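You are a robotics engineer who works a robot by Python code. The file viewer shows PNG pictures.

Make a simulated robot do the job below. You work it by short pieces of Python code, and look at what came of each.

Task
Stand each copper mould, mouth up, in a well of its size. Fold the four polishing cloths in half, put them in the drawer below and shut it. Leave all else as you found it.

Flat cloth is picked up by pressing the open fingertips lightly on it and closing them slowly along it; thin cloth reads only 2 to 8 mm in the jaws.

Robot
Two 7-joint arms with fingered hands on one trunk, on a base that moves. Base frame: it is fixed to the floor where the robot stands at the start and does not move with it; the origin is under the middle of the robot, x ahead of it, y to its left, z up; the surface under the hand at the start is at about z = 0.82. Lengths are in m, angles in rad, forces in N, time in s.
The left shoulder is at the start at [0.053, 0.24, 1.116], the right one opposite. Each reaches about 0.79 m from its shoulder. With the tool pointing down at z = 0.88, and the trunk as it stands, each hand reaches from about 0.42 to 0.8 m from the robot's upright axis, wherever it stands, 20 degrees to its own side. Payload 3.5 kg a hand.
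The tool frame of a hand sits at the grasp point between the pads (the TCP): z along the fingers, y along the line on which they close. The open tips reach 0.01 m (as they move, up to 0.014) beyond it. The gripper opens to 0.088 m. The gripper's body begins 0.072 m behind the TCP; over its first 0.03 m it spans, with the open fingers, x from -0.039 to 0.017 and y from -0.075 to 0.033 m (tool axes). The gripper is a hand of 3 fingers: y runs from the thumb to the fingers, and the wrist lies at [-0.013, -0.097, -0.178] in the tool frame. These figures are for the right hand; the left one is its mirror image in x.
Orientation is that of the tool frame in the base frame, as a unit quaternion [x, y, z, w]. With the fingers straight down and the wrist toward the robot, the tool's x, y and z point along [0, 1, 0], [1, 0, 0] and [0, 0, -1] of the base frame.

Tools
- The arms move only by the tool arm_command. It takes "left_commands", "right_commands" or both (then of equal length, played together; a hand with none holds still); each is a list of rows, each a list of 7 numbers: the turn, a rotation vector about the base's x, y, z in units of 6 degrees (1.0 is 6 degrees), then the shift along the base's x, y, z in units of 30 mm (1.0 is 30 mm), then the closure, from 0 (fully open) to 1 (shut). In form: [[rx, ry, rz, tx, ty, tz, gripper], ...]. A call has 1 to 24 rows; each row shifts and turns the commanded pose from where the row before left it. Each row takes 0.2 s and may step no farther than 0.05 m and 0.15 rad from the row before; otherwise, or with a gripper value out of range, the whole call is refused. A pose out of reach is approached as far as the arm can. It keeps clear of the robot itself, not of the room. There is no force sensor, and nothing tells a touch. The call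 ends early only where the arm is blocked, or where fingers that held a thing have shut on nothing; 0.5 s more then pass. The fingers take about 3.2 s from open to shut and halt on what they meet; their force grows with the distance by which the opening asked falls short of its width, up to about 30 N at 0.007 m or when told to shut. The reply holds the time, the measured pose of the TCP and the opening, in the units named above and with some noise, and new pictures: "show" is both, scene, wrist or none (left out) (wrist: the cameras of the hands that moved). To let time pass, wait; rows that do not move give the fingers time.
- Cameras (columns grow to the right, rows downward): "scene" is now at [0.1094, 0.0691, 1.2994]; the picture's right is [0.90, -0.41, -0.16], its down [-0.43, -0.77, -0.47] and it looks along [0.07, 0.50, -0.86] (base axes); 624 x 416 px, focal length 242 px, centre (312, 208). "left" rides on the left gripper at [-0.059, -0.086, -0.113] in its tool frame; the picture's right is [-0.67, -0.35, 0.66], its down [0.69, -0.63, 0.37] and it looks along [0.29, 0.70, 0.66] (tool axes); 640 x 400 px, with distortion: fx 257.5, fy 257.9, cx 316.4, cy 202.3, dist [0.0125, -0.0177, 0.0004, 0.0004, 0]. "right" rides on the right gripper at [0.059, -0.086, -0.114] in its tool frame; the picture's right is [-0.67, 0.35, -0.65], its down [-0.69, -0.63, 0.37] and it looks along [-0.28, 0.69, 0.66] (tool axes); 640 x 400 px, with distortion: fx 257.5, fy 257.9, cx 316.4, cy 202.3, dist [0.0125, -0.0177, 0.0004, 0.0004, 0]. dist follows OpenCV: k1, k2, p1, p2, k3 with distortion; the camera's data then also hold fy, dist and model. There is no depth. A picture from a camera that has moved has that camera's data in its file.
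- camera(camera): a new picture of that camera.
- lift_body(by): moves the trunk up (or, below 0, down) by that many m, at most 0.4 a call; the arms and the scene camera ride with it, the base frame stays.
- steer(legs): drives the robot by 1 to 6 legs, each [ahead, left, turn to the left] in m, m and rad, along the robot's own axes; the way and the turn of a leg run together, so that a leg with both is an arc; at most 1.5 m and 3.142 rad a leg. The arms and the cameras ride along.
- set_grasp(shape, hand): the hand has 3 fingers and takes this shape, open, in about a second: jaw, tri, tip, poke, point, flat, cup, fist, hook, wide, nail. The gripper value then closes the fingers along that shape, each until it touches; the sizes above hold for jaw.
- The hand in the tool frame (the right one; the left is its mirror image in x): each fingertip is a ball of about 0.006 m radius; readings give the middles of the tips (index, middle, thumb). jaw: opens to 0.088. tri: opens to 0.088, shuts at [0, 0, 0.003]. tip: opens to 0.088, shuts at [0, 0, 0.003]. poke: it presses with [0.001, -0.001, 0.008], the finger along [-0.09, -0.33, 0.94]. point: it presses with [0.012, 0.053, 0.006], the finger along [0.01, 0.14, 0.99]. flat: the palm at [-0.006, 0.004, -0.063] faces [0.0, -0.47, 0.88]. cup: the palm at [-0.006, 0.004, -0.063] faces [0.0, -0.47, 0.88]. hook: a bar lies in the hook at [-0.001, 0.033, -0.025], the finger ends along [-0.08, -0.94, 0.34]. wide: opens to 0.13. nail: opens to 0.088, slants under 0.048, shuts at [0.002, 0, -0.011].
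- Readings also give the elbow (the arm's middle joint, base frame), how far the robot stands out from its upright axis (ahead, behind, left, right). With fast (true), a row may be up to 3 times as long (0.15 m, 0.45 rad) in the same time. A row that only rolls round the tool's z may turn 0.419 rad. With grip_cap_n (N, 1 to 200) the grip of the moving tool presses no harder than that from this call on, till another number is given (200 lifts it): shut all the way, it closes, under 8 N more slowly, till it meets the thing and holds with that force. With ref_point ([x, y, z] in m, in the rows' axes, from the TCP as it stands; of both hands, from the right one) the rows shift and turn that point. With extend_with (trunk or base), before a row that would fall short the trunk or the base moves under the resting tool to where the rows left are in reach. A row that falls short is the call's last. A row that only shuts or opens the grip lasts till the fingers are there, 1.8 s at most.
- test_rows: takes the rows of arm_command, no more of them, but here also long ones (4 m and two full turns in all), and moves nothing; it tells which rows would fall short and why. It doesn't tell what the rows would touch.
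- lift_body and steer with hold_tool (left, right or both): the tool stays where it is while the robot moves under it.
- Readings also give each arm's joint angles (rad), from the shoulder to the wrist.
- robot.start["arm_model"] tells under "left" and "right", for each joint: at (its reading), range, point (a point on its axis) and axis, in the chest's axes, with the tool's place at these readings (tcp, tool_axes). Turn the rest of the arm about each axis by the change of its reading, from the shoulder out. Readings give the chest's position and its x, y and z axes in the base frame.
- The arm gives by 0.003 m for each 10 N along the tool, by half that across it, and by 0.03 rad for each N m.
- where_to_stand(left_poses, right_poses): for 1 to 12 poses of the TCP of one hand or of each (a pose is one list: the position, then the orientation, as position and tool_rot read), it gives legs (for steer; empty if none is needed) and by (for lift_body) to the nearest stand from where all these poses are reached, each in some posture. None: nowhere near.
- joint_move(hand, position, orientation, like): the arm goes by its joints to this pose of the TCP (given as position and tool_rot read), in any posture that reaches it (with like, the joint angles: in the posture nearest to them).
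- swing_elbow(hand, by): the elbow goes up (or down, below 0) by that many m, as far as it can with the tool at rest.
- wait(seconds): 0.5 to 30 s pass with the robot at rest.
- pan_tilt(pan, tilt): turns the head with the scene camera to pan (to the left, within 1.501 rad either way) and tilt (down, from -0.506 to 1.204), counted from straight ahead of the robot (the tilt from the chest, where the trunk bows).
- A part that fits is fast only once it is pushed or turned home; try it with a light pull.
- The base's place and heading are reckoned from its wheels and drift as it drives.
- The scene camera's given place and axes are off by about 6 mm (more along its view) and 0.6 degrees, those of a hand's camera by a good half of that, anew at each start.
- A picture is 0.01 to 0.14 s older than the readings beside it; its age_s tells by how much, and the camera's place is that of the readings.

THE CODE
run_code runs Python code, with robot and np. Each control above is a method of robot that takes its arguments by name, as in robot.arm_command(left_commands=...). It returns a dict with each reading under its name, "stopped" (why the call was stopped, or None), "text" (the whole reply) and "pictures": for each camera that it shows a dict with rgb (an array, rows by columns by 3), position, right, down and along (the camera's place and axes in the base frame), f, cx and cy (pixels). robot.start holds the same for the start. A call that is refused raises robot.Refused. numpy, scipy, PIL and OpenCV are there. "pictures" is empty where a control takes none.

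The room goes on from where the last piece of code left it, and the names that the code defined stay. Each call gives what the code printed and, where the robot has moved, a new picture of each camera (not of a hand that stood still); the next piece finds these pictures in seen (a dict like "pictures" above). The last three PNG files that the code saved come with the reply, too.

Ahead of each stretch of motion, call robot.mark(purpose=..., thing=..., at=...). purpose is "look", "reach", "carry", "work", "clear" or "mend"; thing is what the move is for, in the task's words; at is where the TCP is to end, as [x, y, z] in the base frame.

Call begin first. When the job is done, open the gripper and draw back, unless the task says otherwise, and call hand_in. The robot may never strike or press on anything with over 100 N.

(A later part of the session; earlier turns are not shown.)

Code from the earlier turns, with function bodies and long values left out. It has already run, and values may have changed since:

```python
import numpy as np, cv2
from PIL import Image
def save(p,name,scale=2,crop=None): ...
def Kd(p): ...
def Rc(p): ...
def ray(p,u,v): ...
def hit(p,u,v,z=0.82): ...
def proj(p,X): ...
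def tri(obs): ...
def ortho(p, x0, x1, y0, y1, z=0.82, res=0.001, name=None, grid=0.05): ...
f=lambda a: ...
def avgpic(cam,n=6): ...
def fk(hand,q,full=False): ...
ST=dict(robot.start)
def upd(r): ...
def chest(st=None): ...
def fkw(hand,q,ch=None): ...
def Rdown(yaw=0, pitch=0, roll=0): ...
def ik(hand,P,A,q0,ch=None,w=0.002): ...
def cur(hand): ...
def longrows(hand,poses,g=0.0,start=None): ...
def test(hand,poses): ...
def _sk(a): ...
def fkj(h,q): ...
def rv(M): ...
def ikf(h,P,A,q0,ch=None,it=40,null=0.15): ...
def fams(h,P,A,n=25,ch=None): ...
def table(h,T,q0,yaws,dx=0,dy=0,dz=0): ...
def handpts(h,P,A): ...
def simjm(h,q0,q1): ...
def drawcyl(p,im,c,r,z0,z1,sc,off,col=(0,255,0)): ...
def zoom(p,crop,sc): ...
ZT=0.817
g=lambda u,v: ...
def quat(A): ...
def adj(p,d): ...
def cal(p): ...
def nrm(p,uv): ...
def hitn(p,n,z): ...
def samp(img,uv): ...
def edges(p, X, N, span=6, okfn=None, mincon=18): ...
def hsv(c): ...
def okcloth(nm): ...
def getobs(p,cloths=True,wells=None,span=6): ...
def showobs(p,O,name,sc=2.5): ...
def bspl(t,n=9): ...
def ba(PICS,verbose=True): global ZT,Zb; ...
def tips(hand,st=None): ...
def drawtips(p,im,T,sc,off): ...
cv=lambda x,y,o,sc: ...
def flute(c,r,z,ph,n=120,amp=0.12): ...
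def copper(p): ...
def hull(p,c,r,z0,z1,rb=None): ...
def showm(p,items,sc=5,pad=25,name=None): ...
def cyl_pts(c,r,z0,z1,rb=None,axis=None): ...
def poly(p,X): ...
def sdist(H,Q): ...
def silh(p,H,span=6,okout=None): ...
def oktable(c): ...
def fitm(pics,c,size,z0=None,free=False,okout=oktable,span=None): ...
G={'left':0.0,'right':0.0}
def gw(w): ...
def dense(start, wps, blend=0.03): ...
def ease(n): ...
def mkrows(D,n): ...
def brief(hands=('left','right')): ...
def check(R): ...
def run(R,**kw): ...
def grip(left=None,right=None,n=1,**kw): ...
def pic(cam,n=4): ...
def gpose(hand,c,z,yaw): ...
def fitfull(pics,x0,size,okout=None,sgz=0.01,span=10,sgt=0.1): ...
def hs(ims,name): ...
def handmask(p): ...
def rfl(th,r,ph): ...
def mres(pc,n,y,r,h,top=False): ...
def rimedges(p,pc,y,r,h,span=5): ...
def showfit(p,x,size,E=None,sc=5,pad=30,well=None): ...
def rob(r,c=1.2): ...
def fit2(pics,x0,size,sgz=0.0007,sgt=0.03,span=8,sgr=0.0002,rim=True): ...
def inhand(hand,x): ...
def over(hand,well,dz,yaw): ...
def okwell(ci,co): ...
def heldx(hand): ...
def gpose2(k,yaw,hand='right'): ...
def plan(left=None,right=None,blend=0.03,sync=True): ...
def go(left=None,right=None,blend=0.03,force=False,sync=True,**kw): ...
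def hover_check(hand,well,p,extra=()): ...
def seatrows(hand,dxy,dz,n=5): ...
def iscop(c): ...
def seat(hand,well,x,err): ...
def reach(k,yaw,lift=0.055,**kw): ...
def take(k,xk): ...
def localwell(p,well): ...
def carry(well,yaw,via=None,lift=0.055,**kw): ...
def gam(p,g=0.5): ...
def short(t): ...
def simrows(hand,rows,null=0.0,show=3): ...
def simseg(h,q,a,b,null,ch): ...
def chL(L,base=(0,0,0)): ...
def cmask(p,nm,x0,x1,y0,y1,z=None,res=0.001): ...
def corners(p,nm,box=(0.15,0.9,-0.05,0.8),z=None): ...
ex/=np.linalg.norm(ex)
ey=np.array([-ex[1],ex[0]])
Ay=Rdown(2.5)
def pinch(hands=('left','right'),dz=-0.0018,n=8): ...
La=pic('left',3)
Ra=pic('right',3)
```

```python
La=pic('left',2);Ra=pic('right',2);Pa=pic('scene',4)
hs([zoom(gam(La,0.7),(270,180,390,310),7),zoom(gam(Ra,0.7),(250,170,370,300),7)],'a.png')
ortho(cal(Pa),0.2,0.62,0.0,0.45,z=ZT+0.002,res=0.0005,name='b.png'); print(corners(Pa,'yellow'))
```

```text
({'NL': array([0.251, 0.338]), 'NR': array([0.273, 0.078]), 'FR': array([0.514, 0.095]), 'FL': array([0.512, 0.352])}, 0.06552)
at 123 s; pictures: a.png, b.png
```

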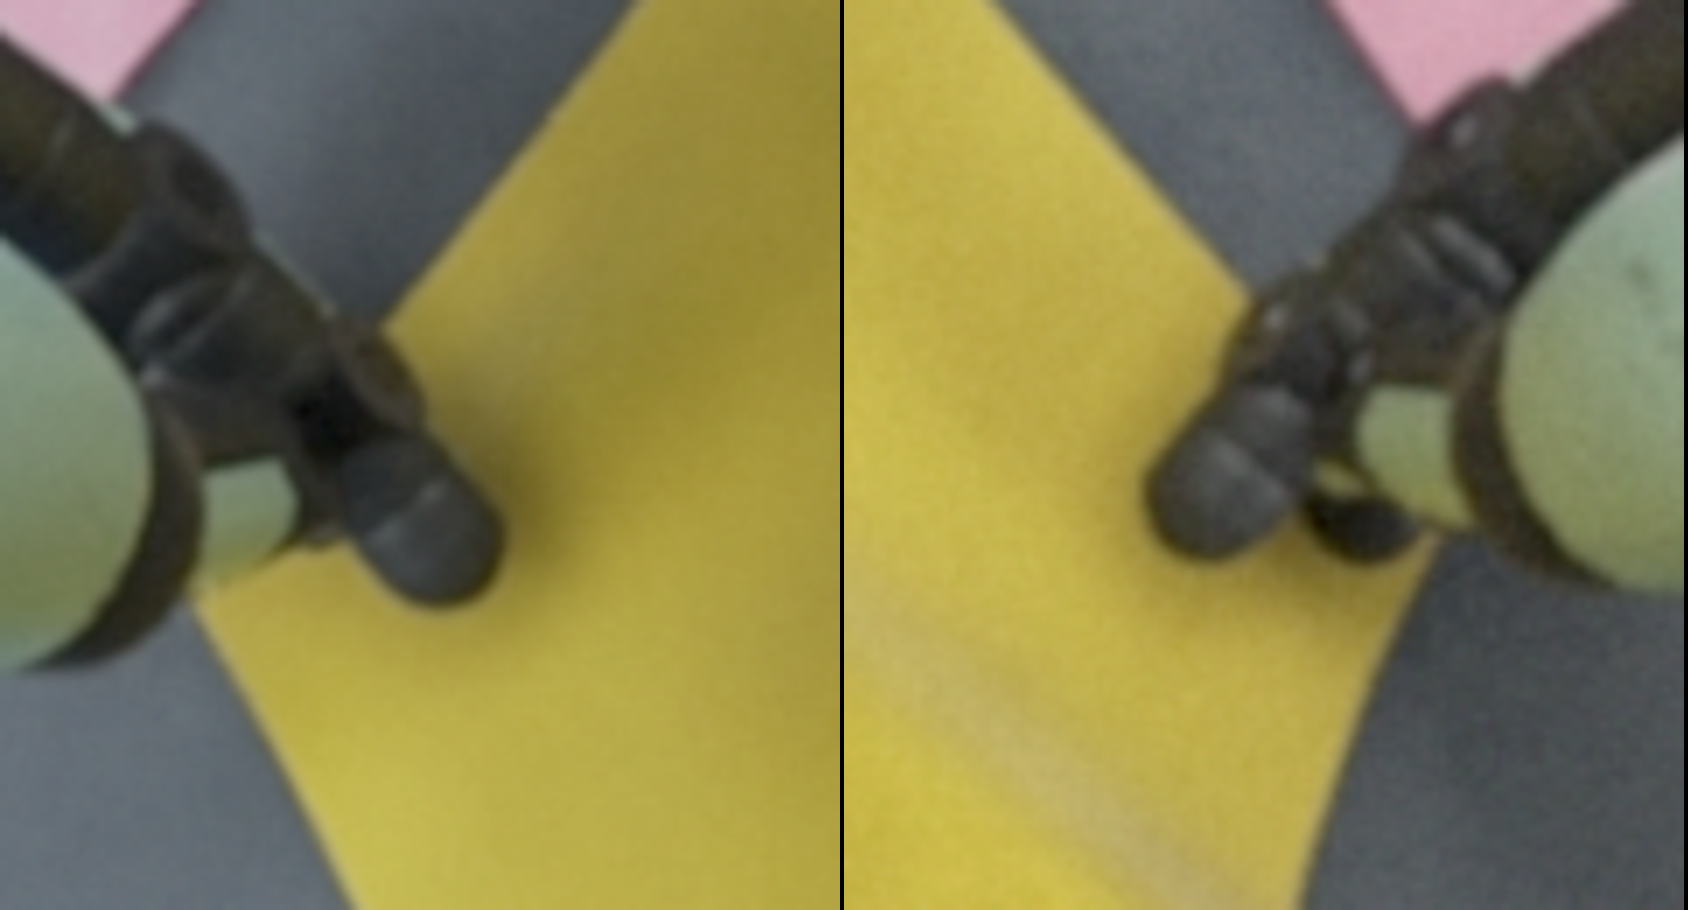

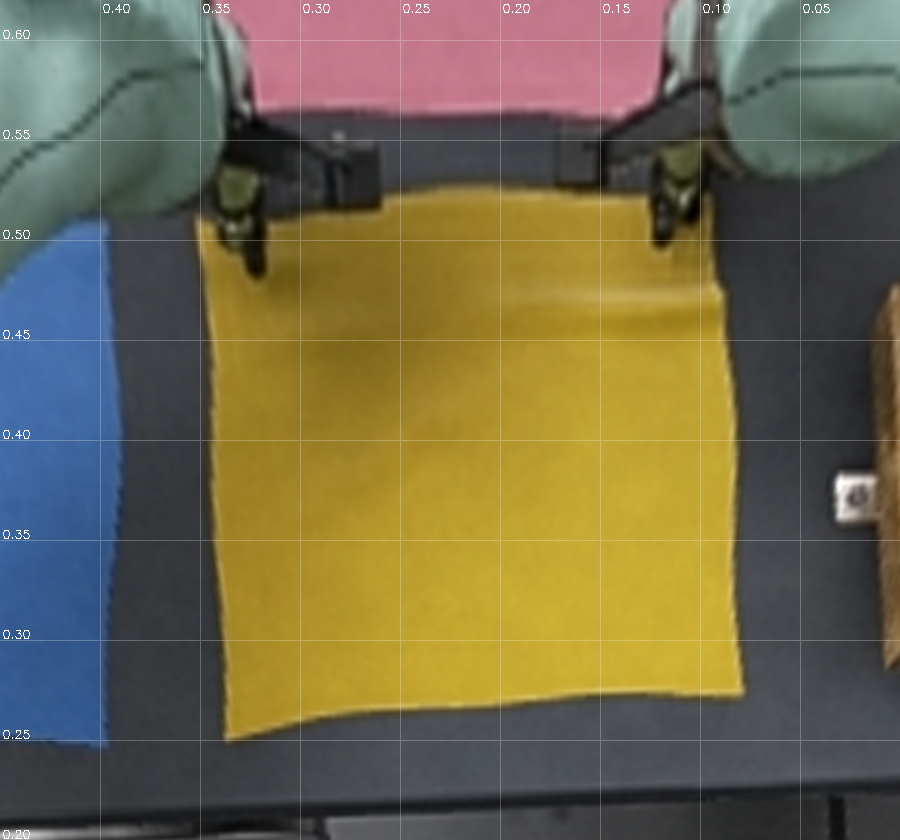

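```python
gl2=np.array([0.5135,0.352])-ex*0.051-ey*0.025; gr2=np.array([0.524,0.094])-ex*0.051+ey*0.025; print(gl2,gr2)
robot.mark(purpose="mend",thing="polishing cloth",at=[*gl2,0.832])
w=gw(0.070); R={}
for h,g_ in(('left',gl2),('right',gr2)):
    P,A=cur(h); d=(g_-P[:2])/0.03
    R[h]=[[0,0,0,0,0,0.3,w],[0,0,0,0,0,0.3,w]]+[[0,0,0,d[0]/9,d[1]/9,0,w]]*9
    R[h]=[[float(v) for v in r_] for r_ in R[h]]
run(R); brief()
for h in ('left','right'): print(h,ST[h+'_fingertips'],(tips(h)[:,2]-0.006).round(4))
La=pic('left',2);Ra=pic('right',2);Pa=pic('scene',3)
print(corners(La,'yellow')[0],corners(Ra,'yellow')[0],corners(Pa,'yellow')[0])
ortho(cal(La),0.38,0.58,0.22,0.42,z=ZT+0.002,res=0.0003,name='a.png',grid=0.02);ortho(cal(Ra),0.38,0.58,0.03,0.23,z=ZT+0.002,res=0.0003,name='b.png',grid=0.02)
```

```text
[0.4636 0.3249] [0.472  0.1168]
left [0.4639, 0.3256, 0.8477] yaw 2.4 z [ 0.001  0.004 -1.   ] w 0.0696 q [ 1.2   0.67 -0.96  1.6   1.1  -1.64  1.59]
right [0.472, 0.1165, 0.8472] yaw 2.3 z [ 0.  0. -1.] w 0.0682 q [ 1.59  0.83 -1.55  1.61  1.22 -1.22  1.73]
t 125.5 chest [-0.1128, 0.2098, 1.1151] [0.183 0.005 0.983] base [-0.1425, 0.2072, 0.026]
left [[-0.0055, 0.0415, 0.0024], [0.01, 0.0407, 0.0042], [0.0, -0.0401, 0.0028]] [0.8393 0.8376 0.8388]
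right [[0.0045, 0.0416, 0.0037], [-0.0089, 0.0415, 0.0031], [-0.0001, -0.041, 0.0024]] [0.8375 0.8381 0.8388]
{'NL': array([0.398, 0.346]), 'NR': array([0.472, 0.129]), 'FR': array([0.525, 0.143]), 'FL': array([0.512, 0.354])} {'NL': array([0.462, 0.304]), 'NR': array([0.406, 0.083]), 'FR': array([0.524, 0.096]), 'FL': array([0.514, 0.294])} {'NL': array([0.25 , 0.338]), 'NR': array([0.274, 0.077]), 'FR': array([0.524, 0.116]), 'FL': array([0.512, 0.327])}
at 125 s; pictures: scene, right, left, a.png, b.png
```

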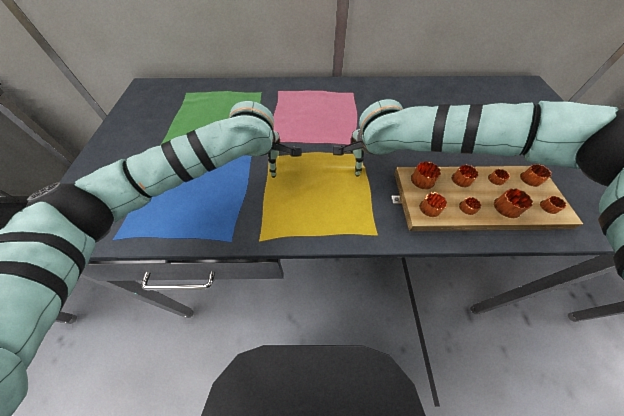

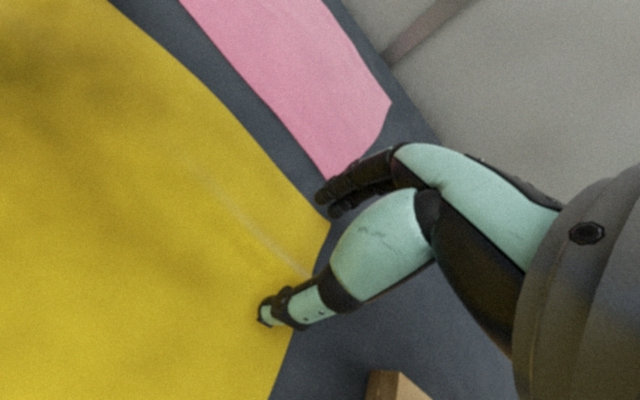

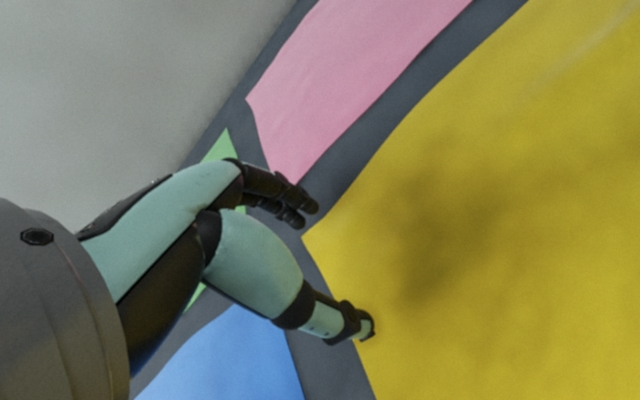

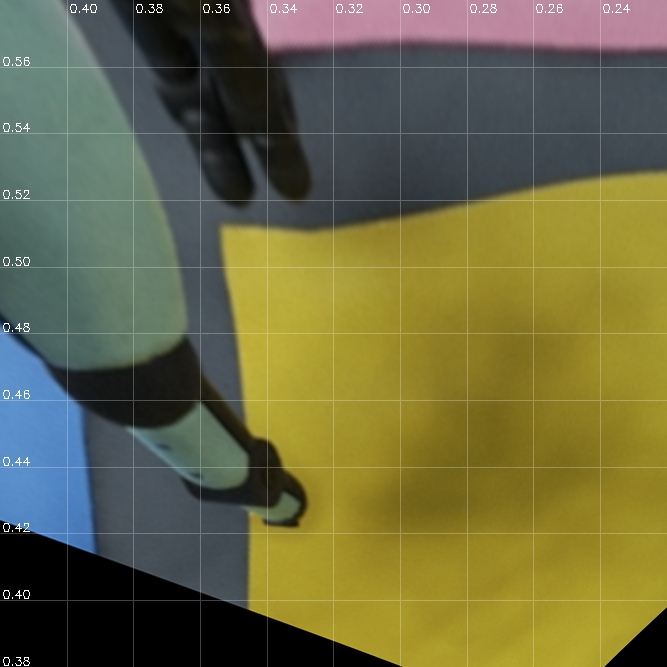

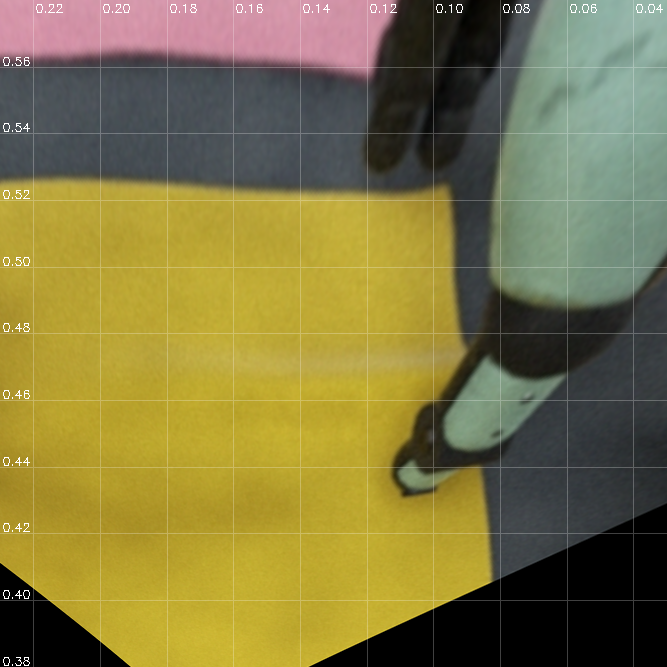

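```python
def tp(hands=('left','right')):
    for h in hands: print(h,'z',ST[h+'_position'][2],'w',ST[h+'_grip_width'],ST[h+'_fingertips'],(tips(h)[:,2]-0.006).round(4))
def look2(sc=4.5,name='a.png'):
    a=pic('left',2);b=pic('right',2); hs([zoom(gam(a,0.8),(260,160,440,360),sc),zoom(gam(b,0.8),(200,150,380,350),sc)],name); return a,b
go(left=[((0.459,0.3252,0.8322),Ay,None,0.008)],right=[((0.470,0.1165,0.8322),Ay,None,0.008)]); tp()
robot.mark(purpose="work",thing="polishing cloth",at=[0.32,0.32,0.84])
run({h:[[0,0,0,0,0,0,gw(0.028)]] for h in('left','right')}); tp(); _=look2()
```

```text
4 rows
left [0.4584, 0.3254, 0.8323] yaw 2.4 z [ 0.001  0.004 -1.   ] w 0.0696 q [ 1.17  0.66 -0.97  1.61  1.07 -1.62  1.6 ]
right [0.4704, 0.1165, 0.8321] yaw 2.3 z [-0.003 -0.    -1.   ] w 0.0682 q [ 1.56  0.81 -1.56  1.6   1.19 -1.2   1.74]
t 126.6 chest [-0.1127, 0.2098, 1.1151] [0.183 0.005 0.983] base [-0.1425, 0.2072, 0.026]
left z 0.8323 w 0.0696 [[-0.0055, 0.0415, 0.0024], [0.01, 0.0407, 0.0042], [0.0, -0.0401, 0.0028]] [0.8239 0.8222 0.8234]
right z 0.8321 w 0.0682 [[0.0045, 0.0416, 0.0037], [-0.0089, 0.0415, 0.0031], [-0.0001, -0.041, 0.0024]] [0.8223 0.8229 0.8238]
left z 0.8338 w 0.0132 [[-0.0051, 0.007, 0.0021], [0.0085, 0.0113, 0.0015], [-0.0016, -0.0034, -0.0013]] [0.8257 0.8264 0.8291]
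right z 0.8326 w 0.0281 [[0.0053, 0.0202, 0.0027], [-0.0089, 0.0198, 0.0016], [0.0001, -0.0214, 0.0021]] [0.8239 0.825  0.8245]
at 129 s; pictures: scene, right, left, a.png
```

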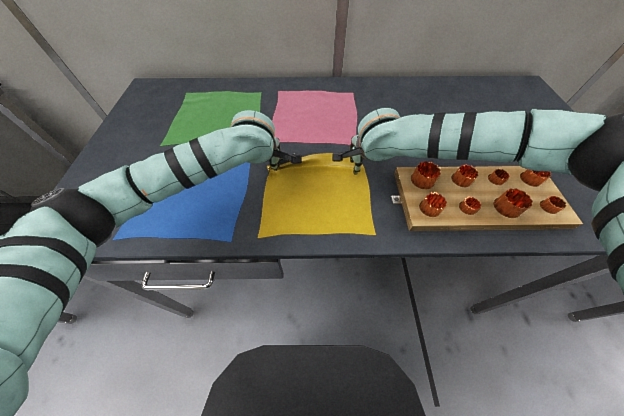

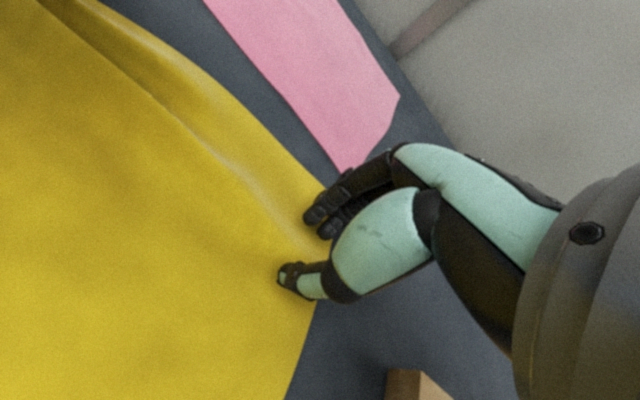

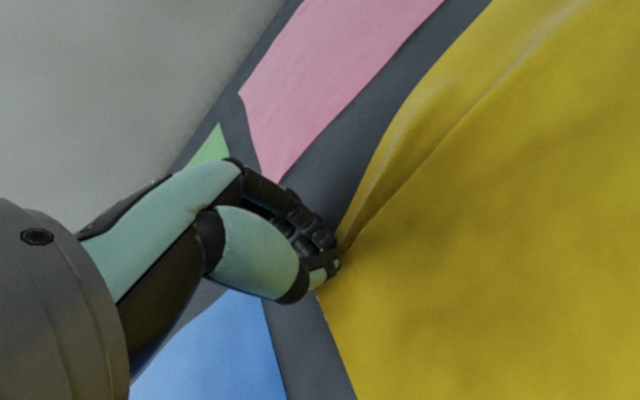

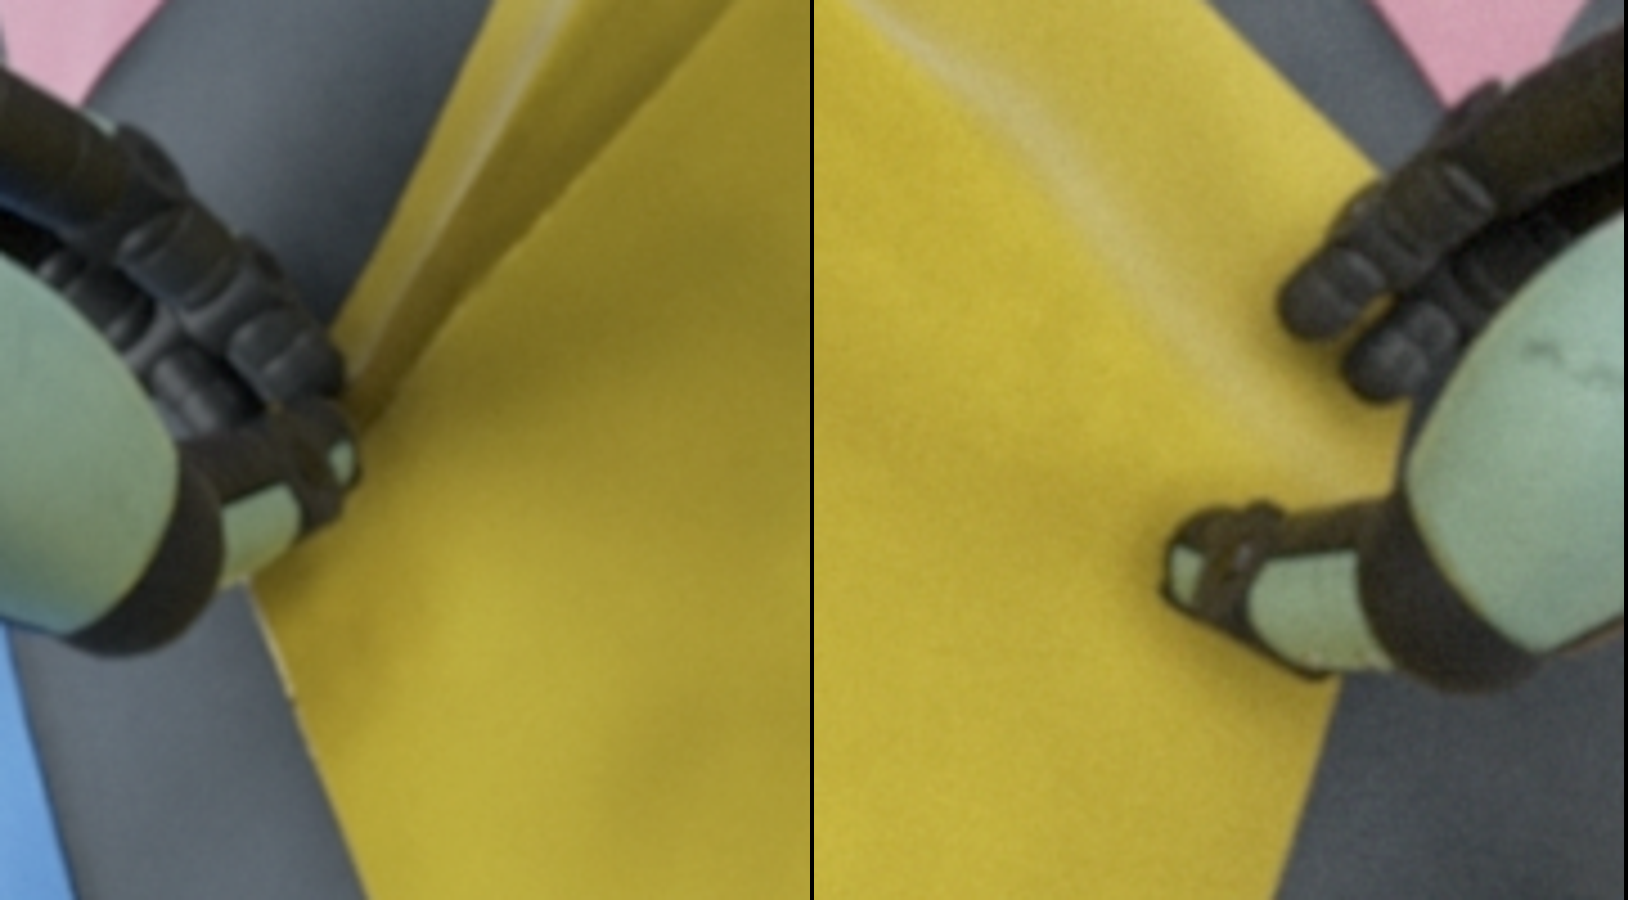

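```python
La=pic('left',4);Ra=pic('right',4);Pa=pic('scene',6)
def enh(im):
    l=cv2.cvtColor(im,cv2.COLOR_RGB2LAB); l[...,0]=cv2.createCLAHE(4,(3,3)).apply(l[...,0]); return cv2.cvtColor(l,cv2.COLOR_LAB2RGB)
Image.fromarray(enh(zoom(La,(270,60,520,340),4.5))).save('a.png')
Image.fromarray(enh(zoom(Pa,(235,135,385,205),10))).save('b.png')
Image.fromarray(enh(zoom(Ra,(0,0,380,330),3.5))).save('c.png')
```

```text
at 129 s; pictures: a.png, b.png, c.png
```

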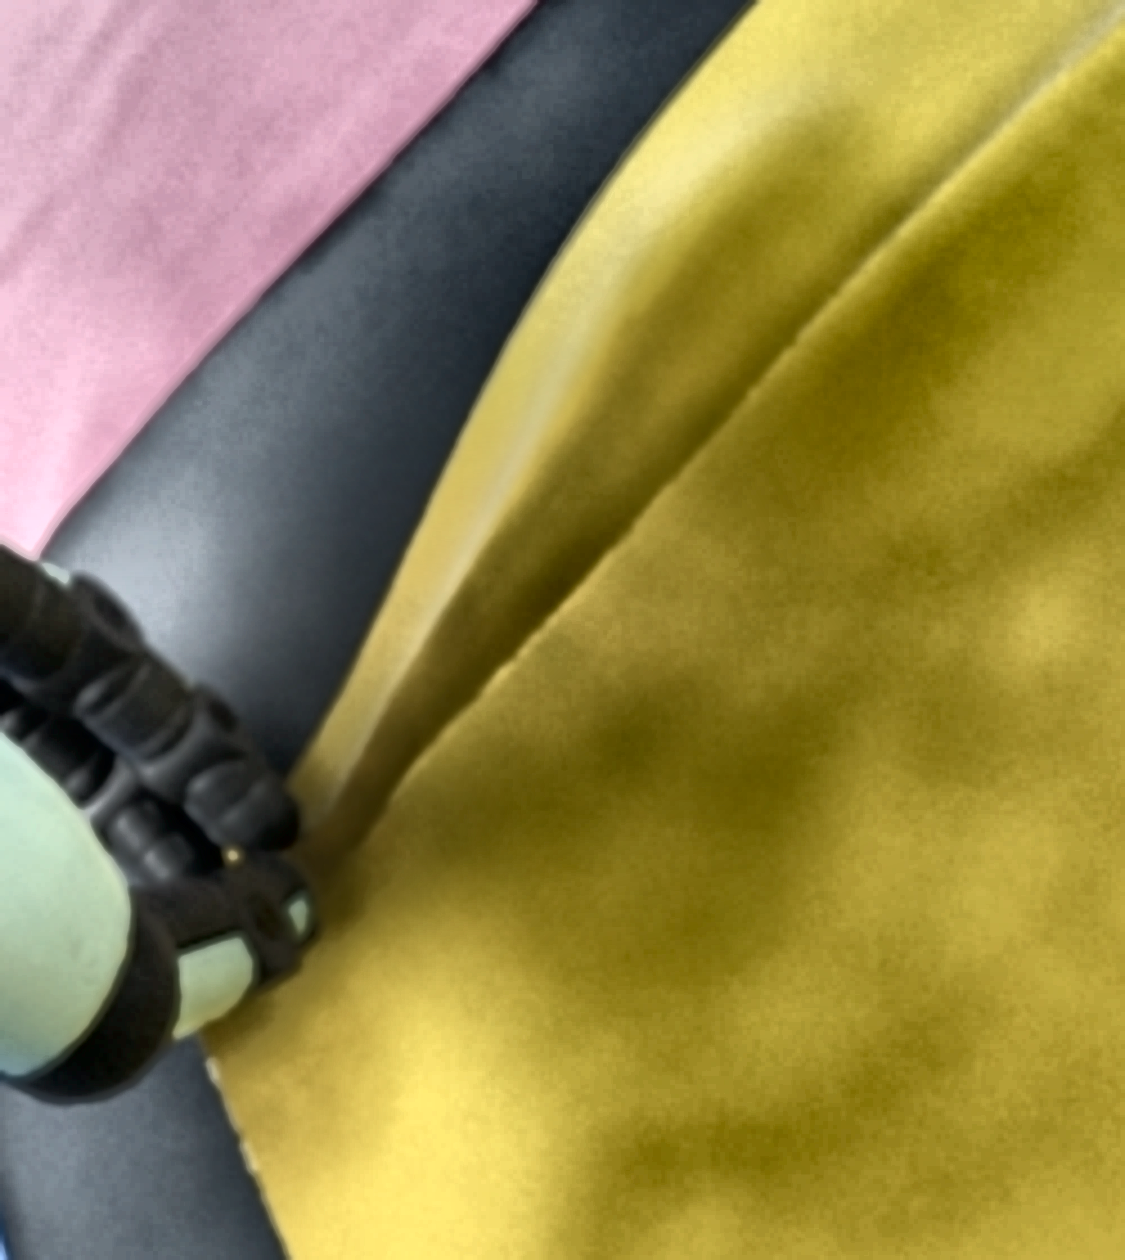

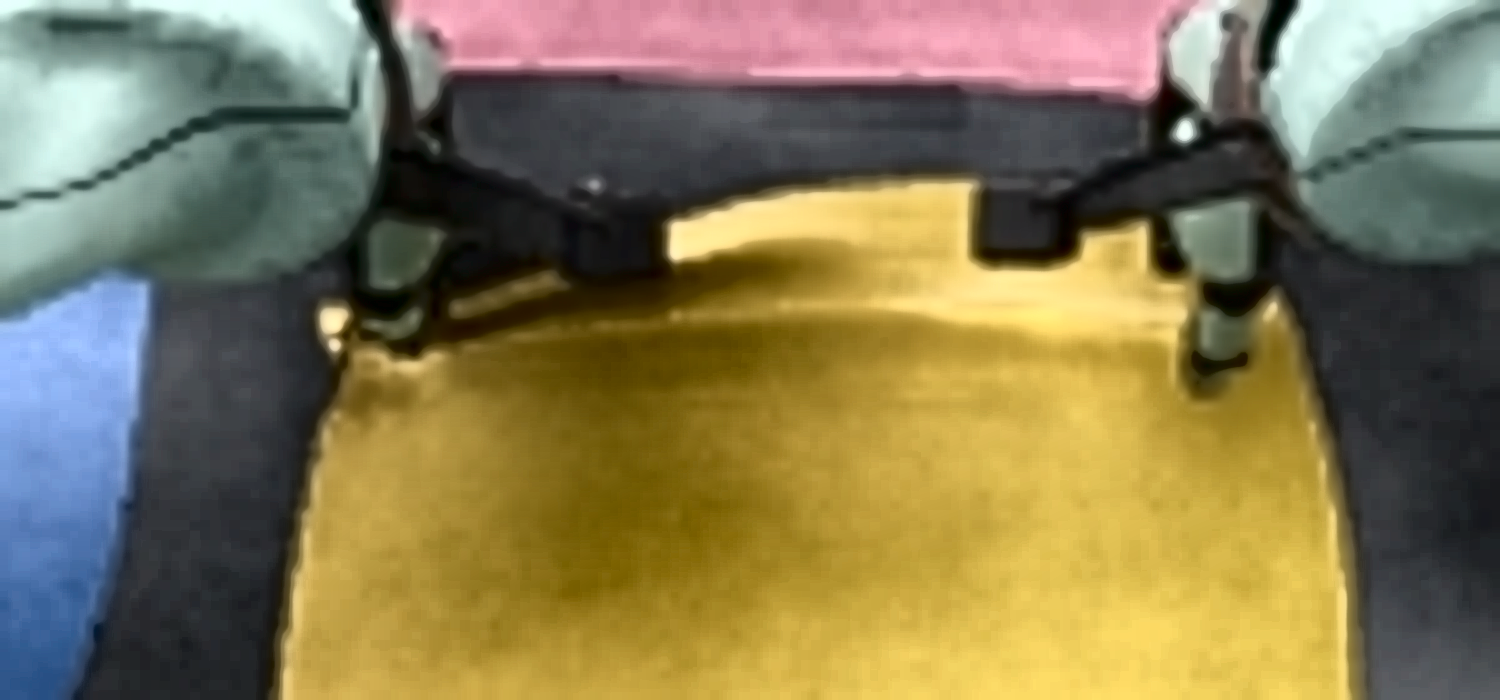

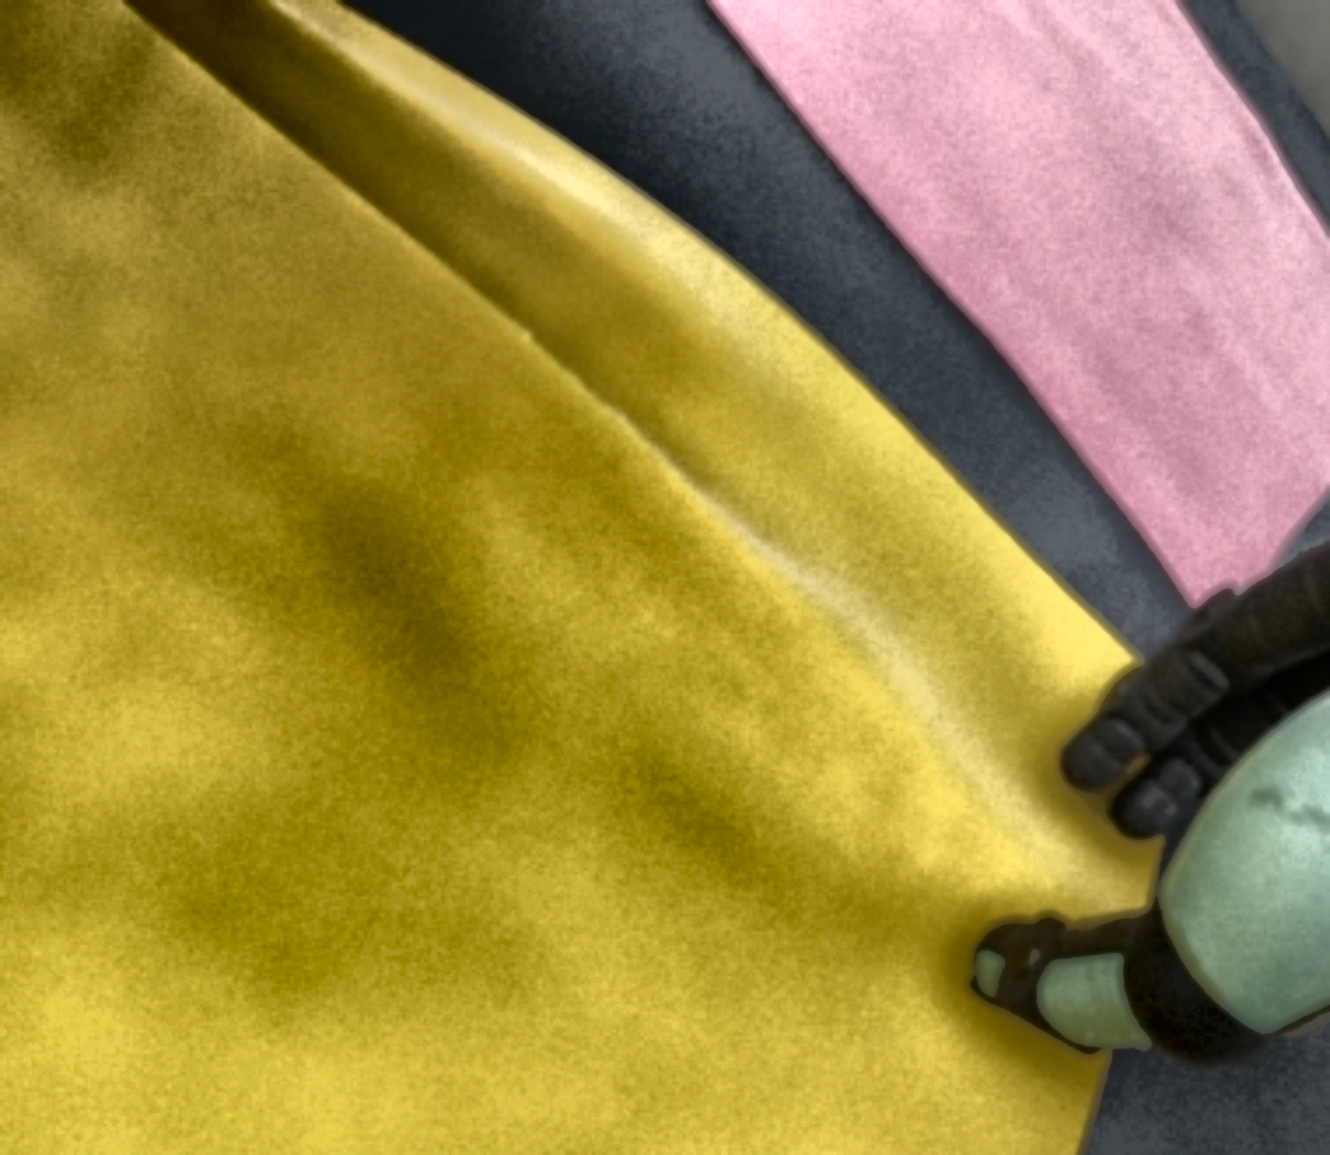

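```python
robot.mark(purpose="mend",thing="polishing cloth",at=[0.47,0.1165,0.831])
w=gw(0.070)
run({'left':[[0,0,0,0,0,0,1.]]*9,'right':[[0,0,0,0,0,0.2,G['right']],[0,0,0,0,0,0,w]]}) if False else None
run({'left':[[0,0,0,0,0,0,1.]]*2,'right':[[0,0,0,0,0,0.2,G['right']],[0,0,0,0,0,0,w]]}); tp()
Ra=pic('right',2); print(corners(Ra,'yellow')[0]); ortho(cal(Ra),0.38,0.58,0.03,0.23,z=ZT+0.002,res=0.0003,name='b.png',grid=0.02)
_=look2()
```

```text
left z 0.8327 w 0.0034 [[-0.0051, 0.0063, 0.0036], [0.0043, 0.0052, 0.0016], [-0.001, -0.0051, 0.0009]] [0.8231 0.8251 0.8258]
right z 0.8382 w 0.0692 [[0.005, 0.0406, 0.0027], [-0.0092, 0.04, 0.0022], [0.0005, -0.0422, 0.0021]] [0.8294 0.8299 0.8302]
{'NL': array([0.455, 0.295]), 'NR': array([0.404, 0.084]), 'FR': array([0.516, 0.101]), 'FL': array([0.483, 0.289])}
at 130 s; pictures: scene, right, left, b.png, a.png
```

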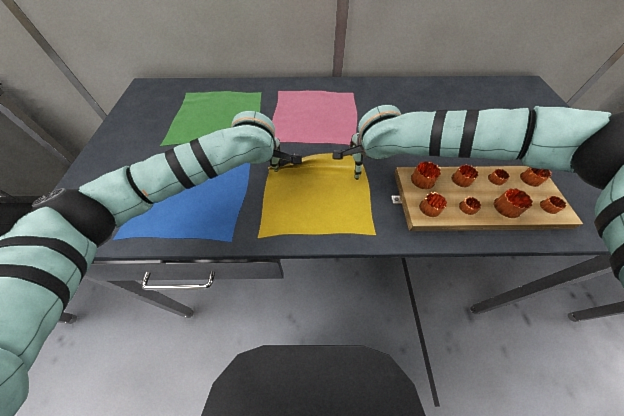

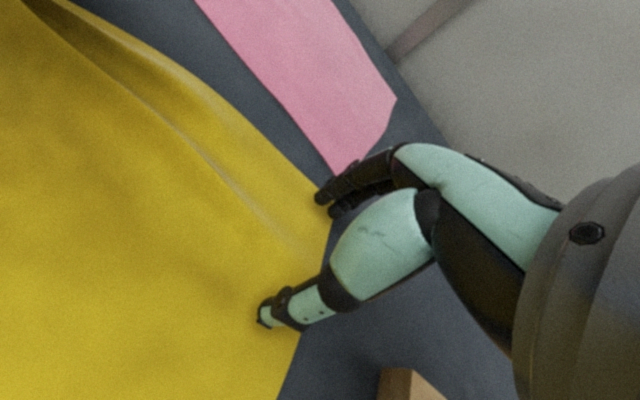

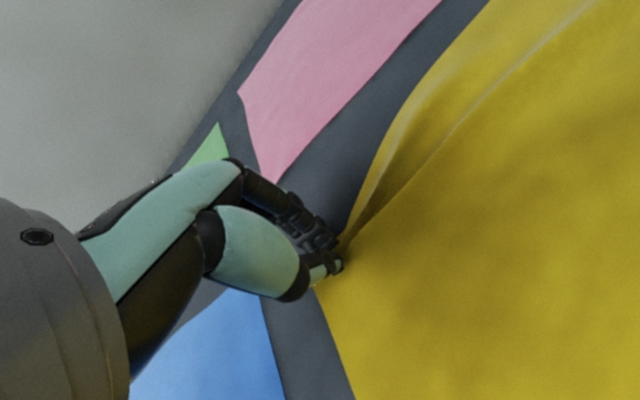

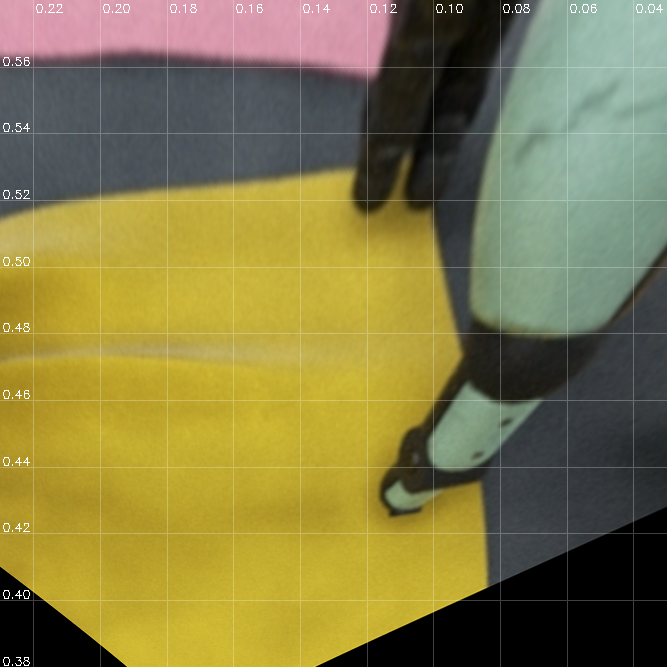

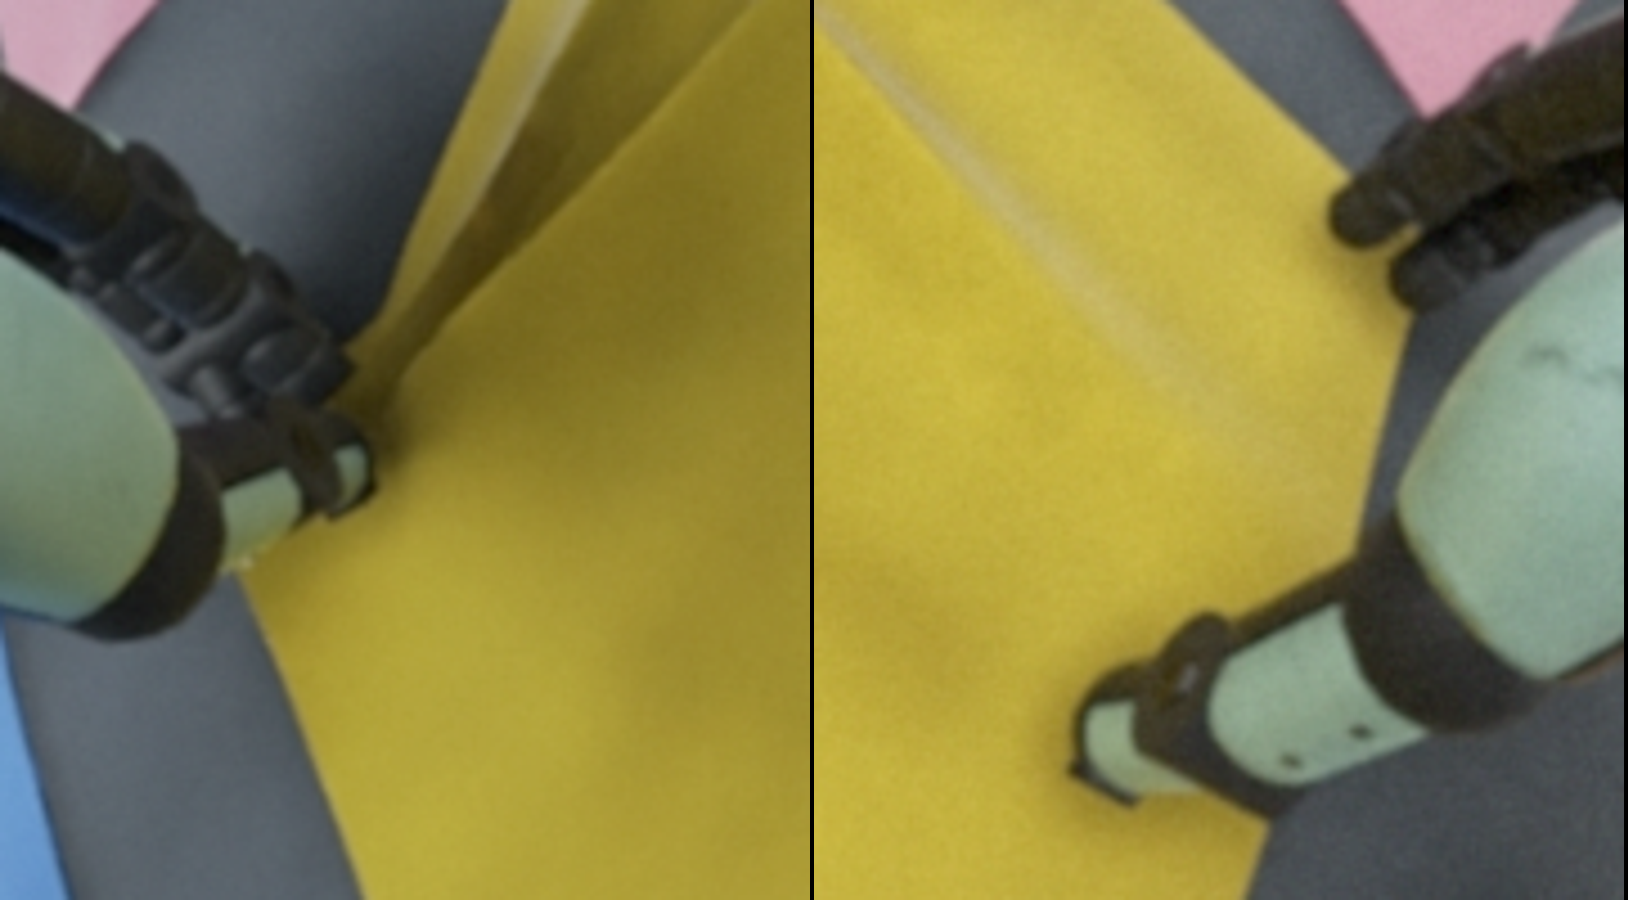

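```python
go(right=[((0.479,0.1245,0.8306),Rdown(2.5,0.5),None,0.006)]); tp(('right',))
robot.mark(purpose="work",thing="polishing cloth",at=[0.33,0.12,0.84])
run({'right':[[0,0,0,0,0,0,gw(0.024)]]}); tp(); _=look2()
```

```text
4 rows
right [0.4789, 0.1248, 0.8303] yaw 2.8 z [ 0.007  0.002 -1.   ] w 0.069 q [ 1.56  0.78 -1.55  1.55  1.18 -1.19  1.72]
t 131.5 chest [-0.1131, 0.2096, 1.1152] [0.183 0.005 0.983] base [-0.1425, 0.2072, 0.026]
right z 0.8303 w 0.069 [[0.005, 0.0406, 0.0027], [-0.01, 0.0403, 0.0025], [0.0005, -0.0422, 0.0021]] [0.8219 0.8221 0.8219]
left z 0.8327 w 0.0028 [[-0.0052, 0.0053, 0.0036], [0.0043, 0.0052, 0.0016], [-0.0011, -0.0064, 0.0007]] [0.8231 0.8251 0.826 ]
right z 0.83 w 0.0148 [[0.0047, 0.0082, 0.0014], [-0.0091, 0.0082, 0.0007], [0.0008, -0.0027, -0.0023]] [0.8227 0.8233 0.8263]
at 134 s; pictures: scene, right, a.png
```

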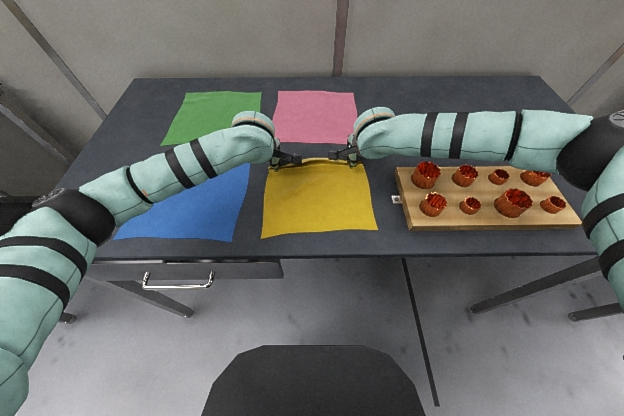

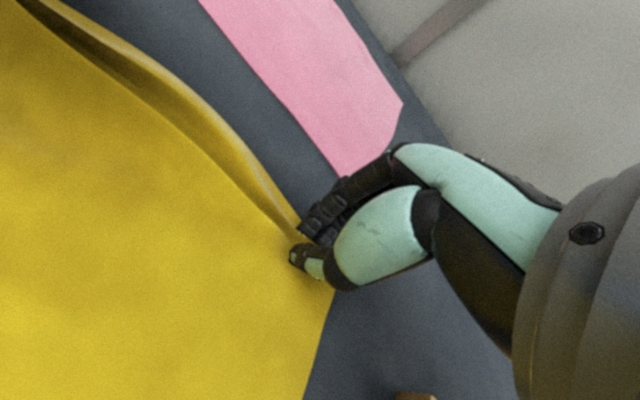

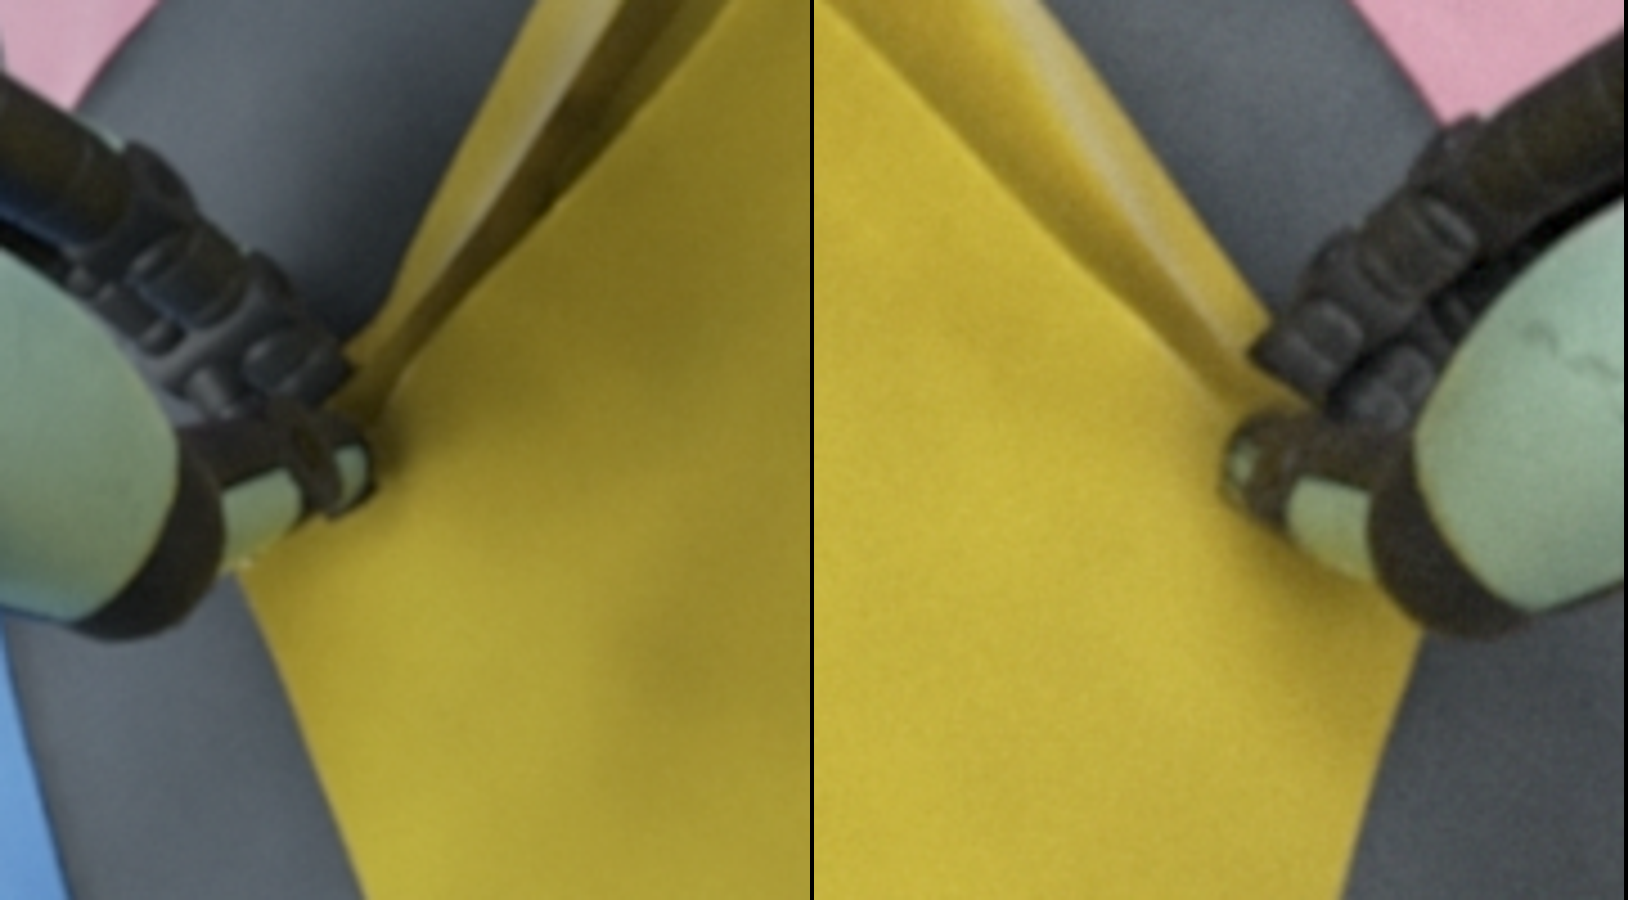

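```python
grip(right=1.0)
Pa=pic('scene',4); Cn=corners(Pa,'yellow')[0]; print(Cn,cur('left')[0],cur('right')[0])
pl=cur('left')[0];pr=cur('right')[0]
robot.mark(purpose="work",thing="polishing cloth",at=[0.345,0.32,0.836])
go(left=[(pl+[0,0,0.012],None,None,0.008),((0.435,0.324,0.93),Ay,None,0.025)],right=[(pr+[0,0,0.012],None,None,0.008),((0.445,0.119,0.93),Ay,None,0.025)]); tp()
Pa=pic('scene',3); save(Pa,'b.png',6,(215,110,415,260)); _=look2(3)
```

```text
right width 0.0049 [[0.0056, 0.0044, 0.0016], [-0.0101, 0.0029, -0.0003], [0.0009, -0.0029, -0.0011]]
{'NL': array([0.257, 0.335]), 'NR': array([0.286, 0.076]), 'FR': array([0.483, 0.099]), 'FL': array([0.459, 0.342])} [0.459  0.3251 0.8327] [0.4788 0.125  0.83  ]
7 rows
left [0.4355, 0.324, 0.9304] yaw 2.4 z [ 0.002 -0.004 -1.   ] w 0.0027 q [ 1.29  0.75 -0.88  1.79  1.36 -1.9   1.75]
right [0.4455, 0.1187, 0.9302] yaw 2.8 z [ 0.007  0.002 -1.   ] w 0.0006 q [ 1.74  0.94 -1.52  1.8   1.41 -1.36  1.78]
t 136.4 chest [-0.1126, 0.2098, 1.1145] [0.184 0.005 0.983] base [-0.1425, 0.2072, 0.026]
left z 0.9304 w 0.0027 [[-0.0052, 0.0053, 0.0036], [0.0043, 0.0052, 0.0016], [-0.0011, -0.0064, 0.0007]] [0.9208 0.9228 0.9237]
right z 0.9302 w 0.0006 [[0.0048, 0.0056, 0.003], [-0.0058, 0.001, 0.001], [0.0015, -0.0023, 0.0007]] [0.9212 0.9232 0.9235]
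at 137 s; pictures: scene, right, left, b.png, a.png
```

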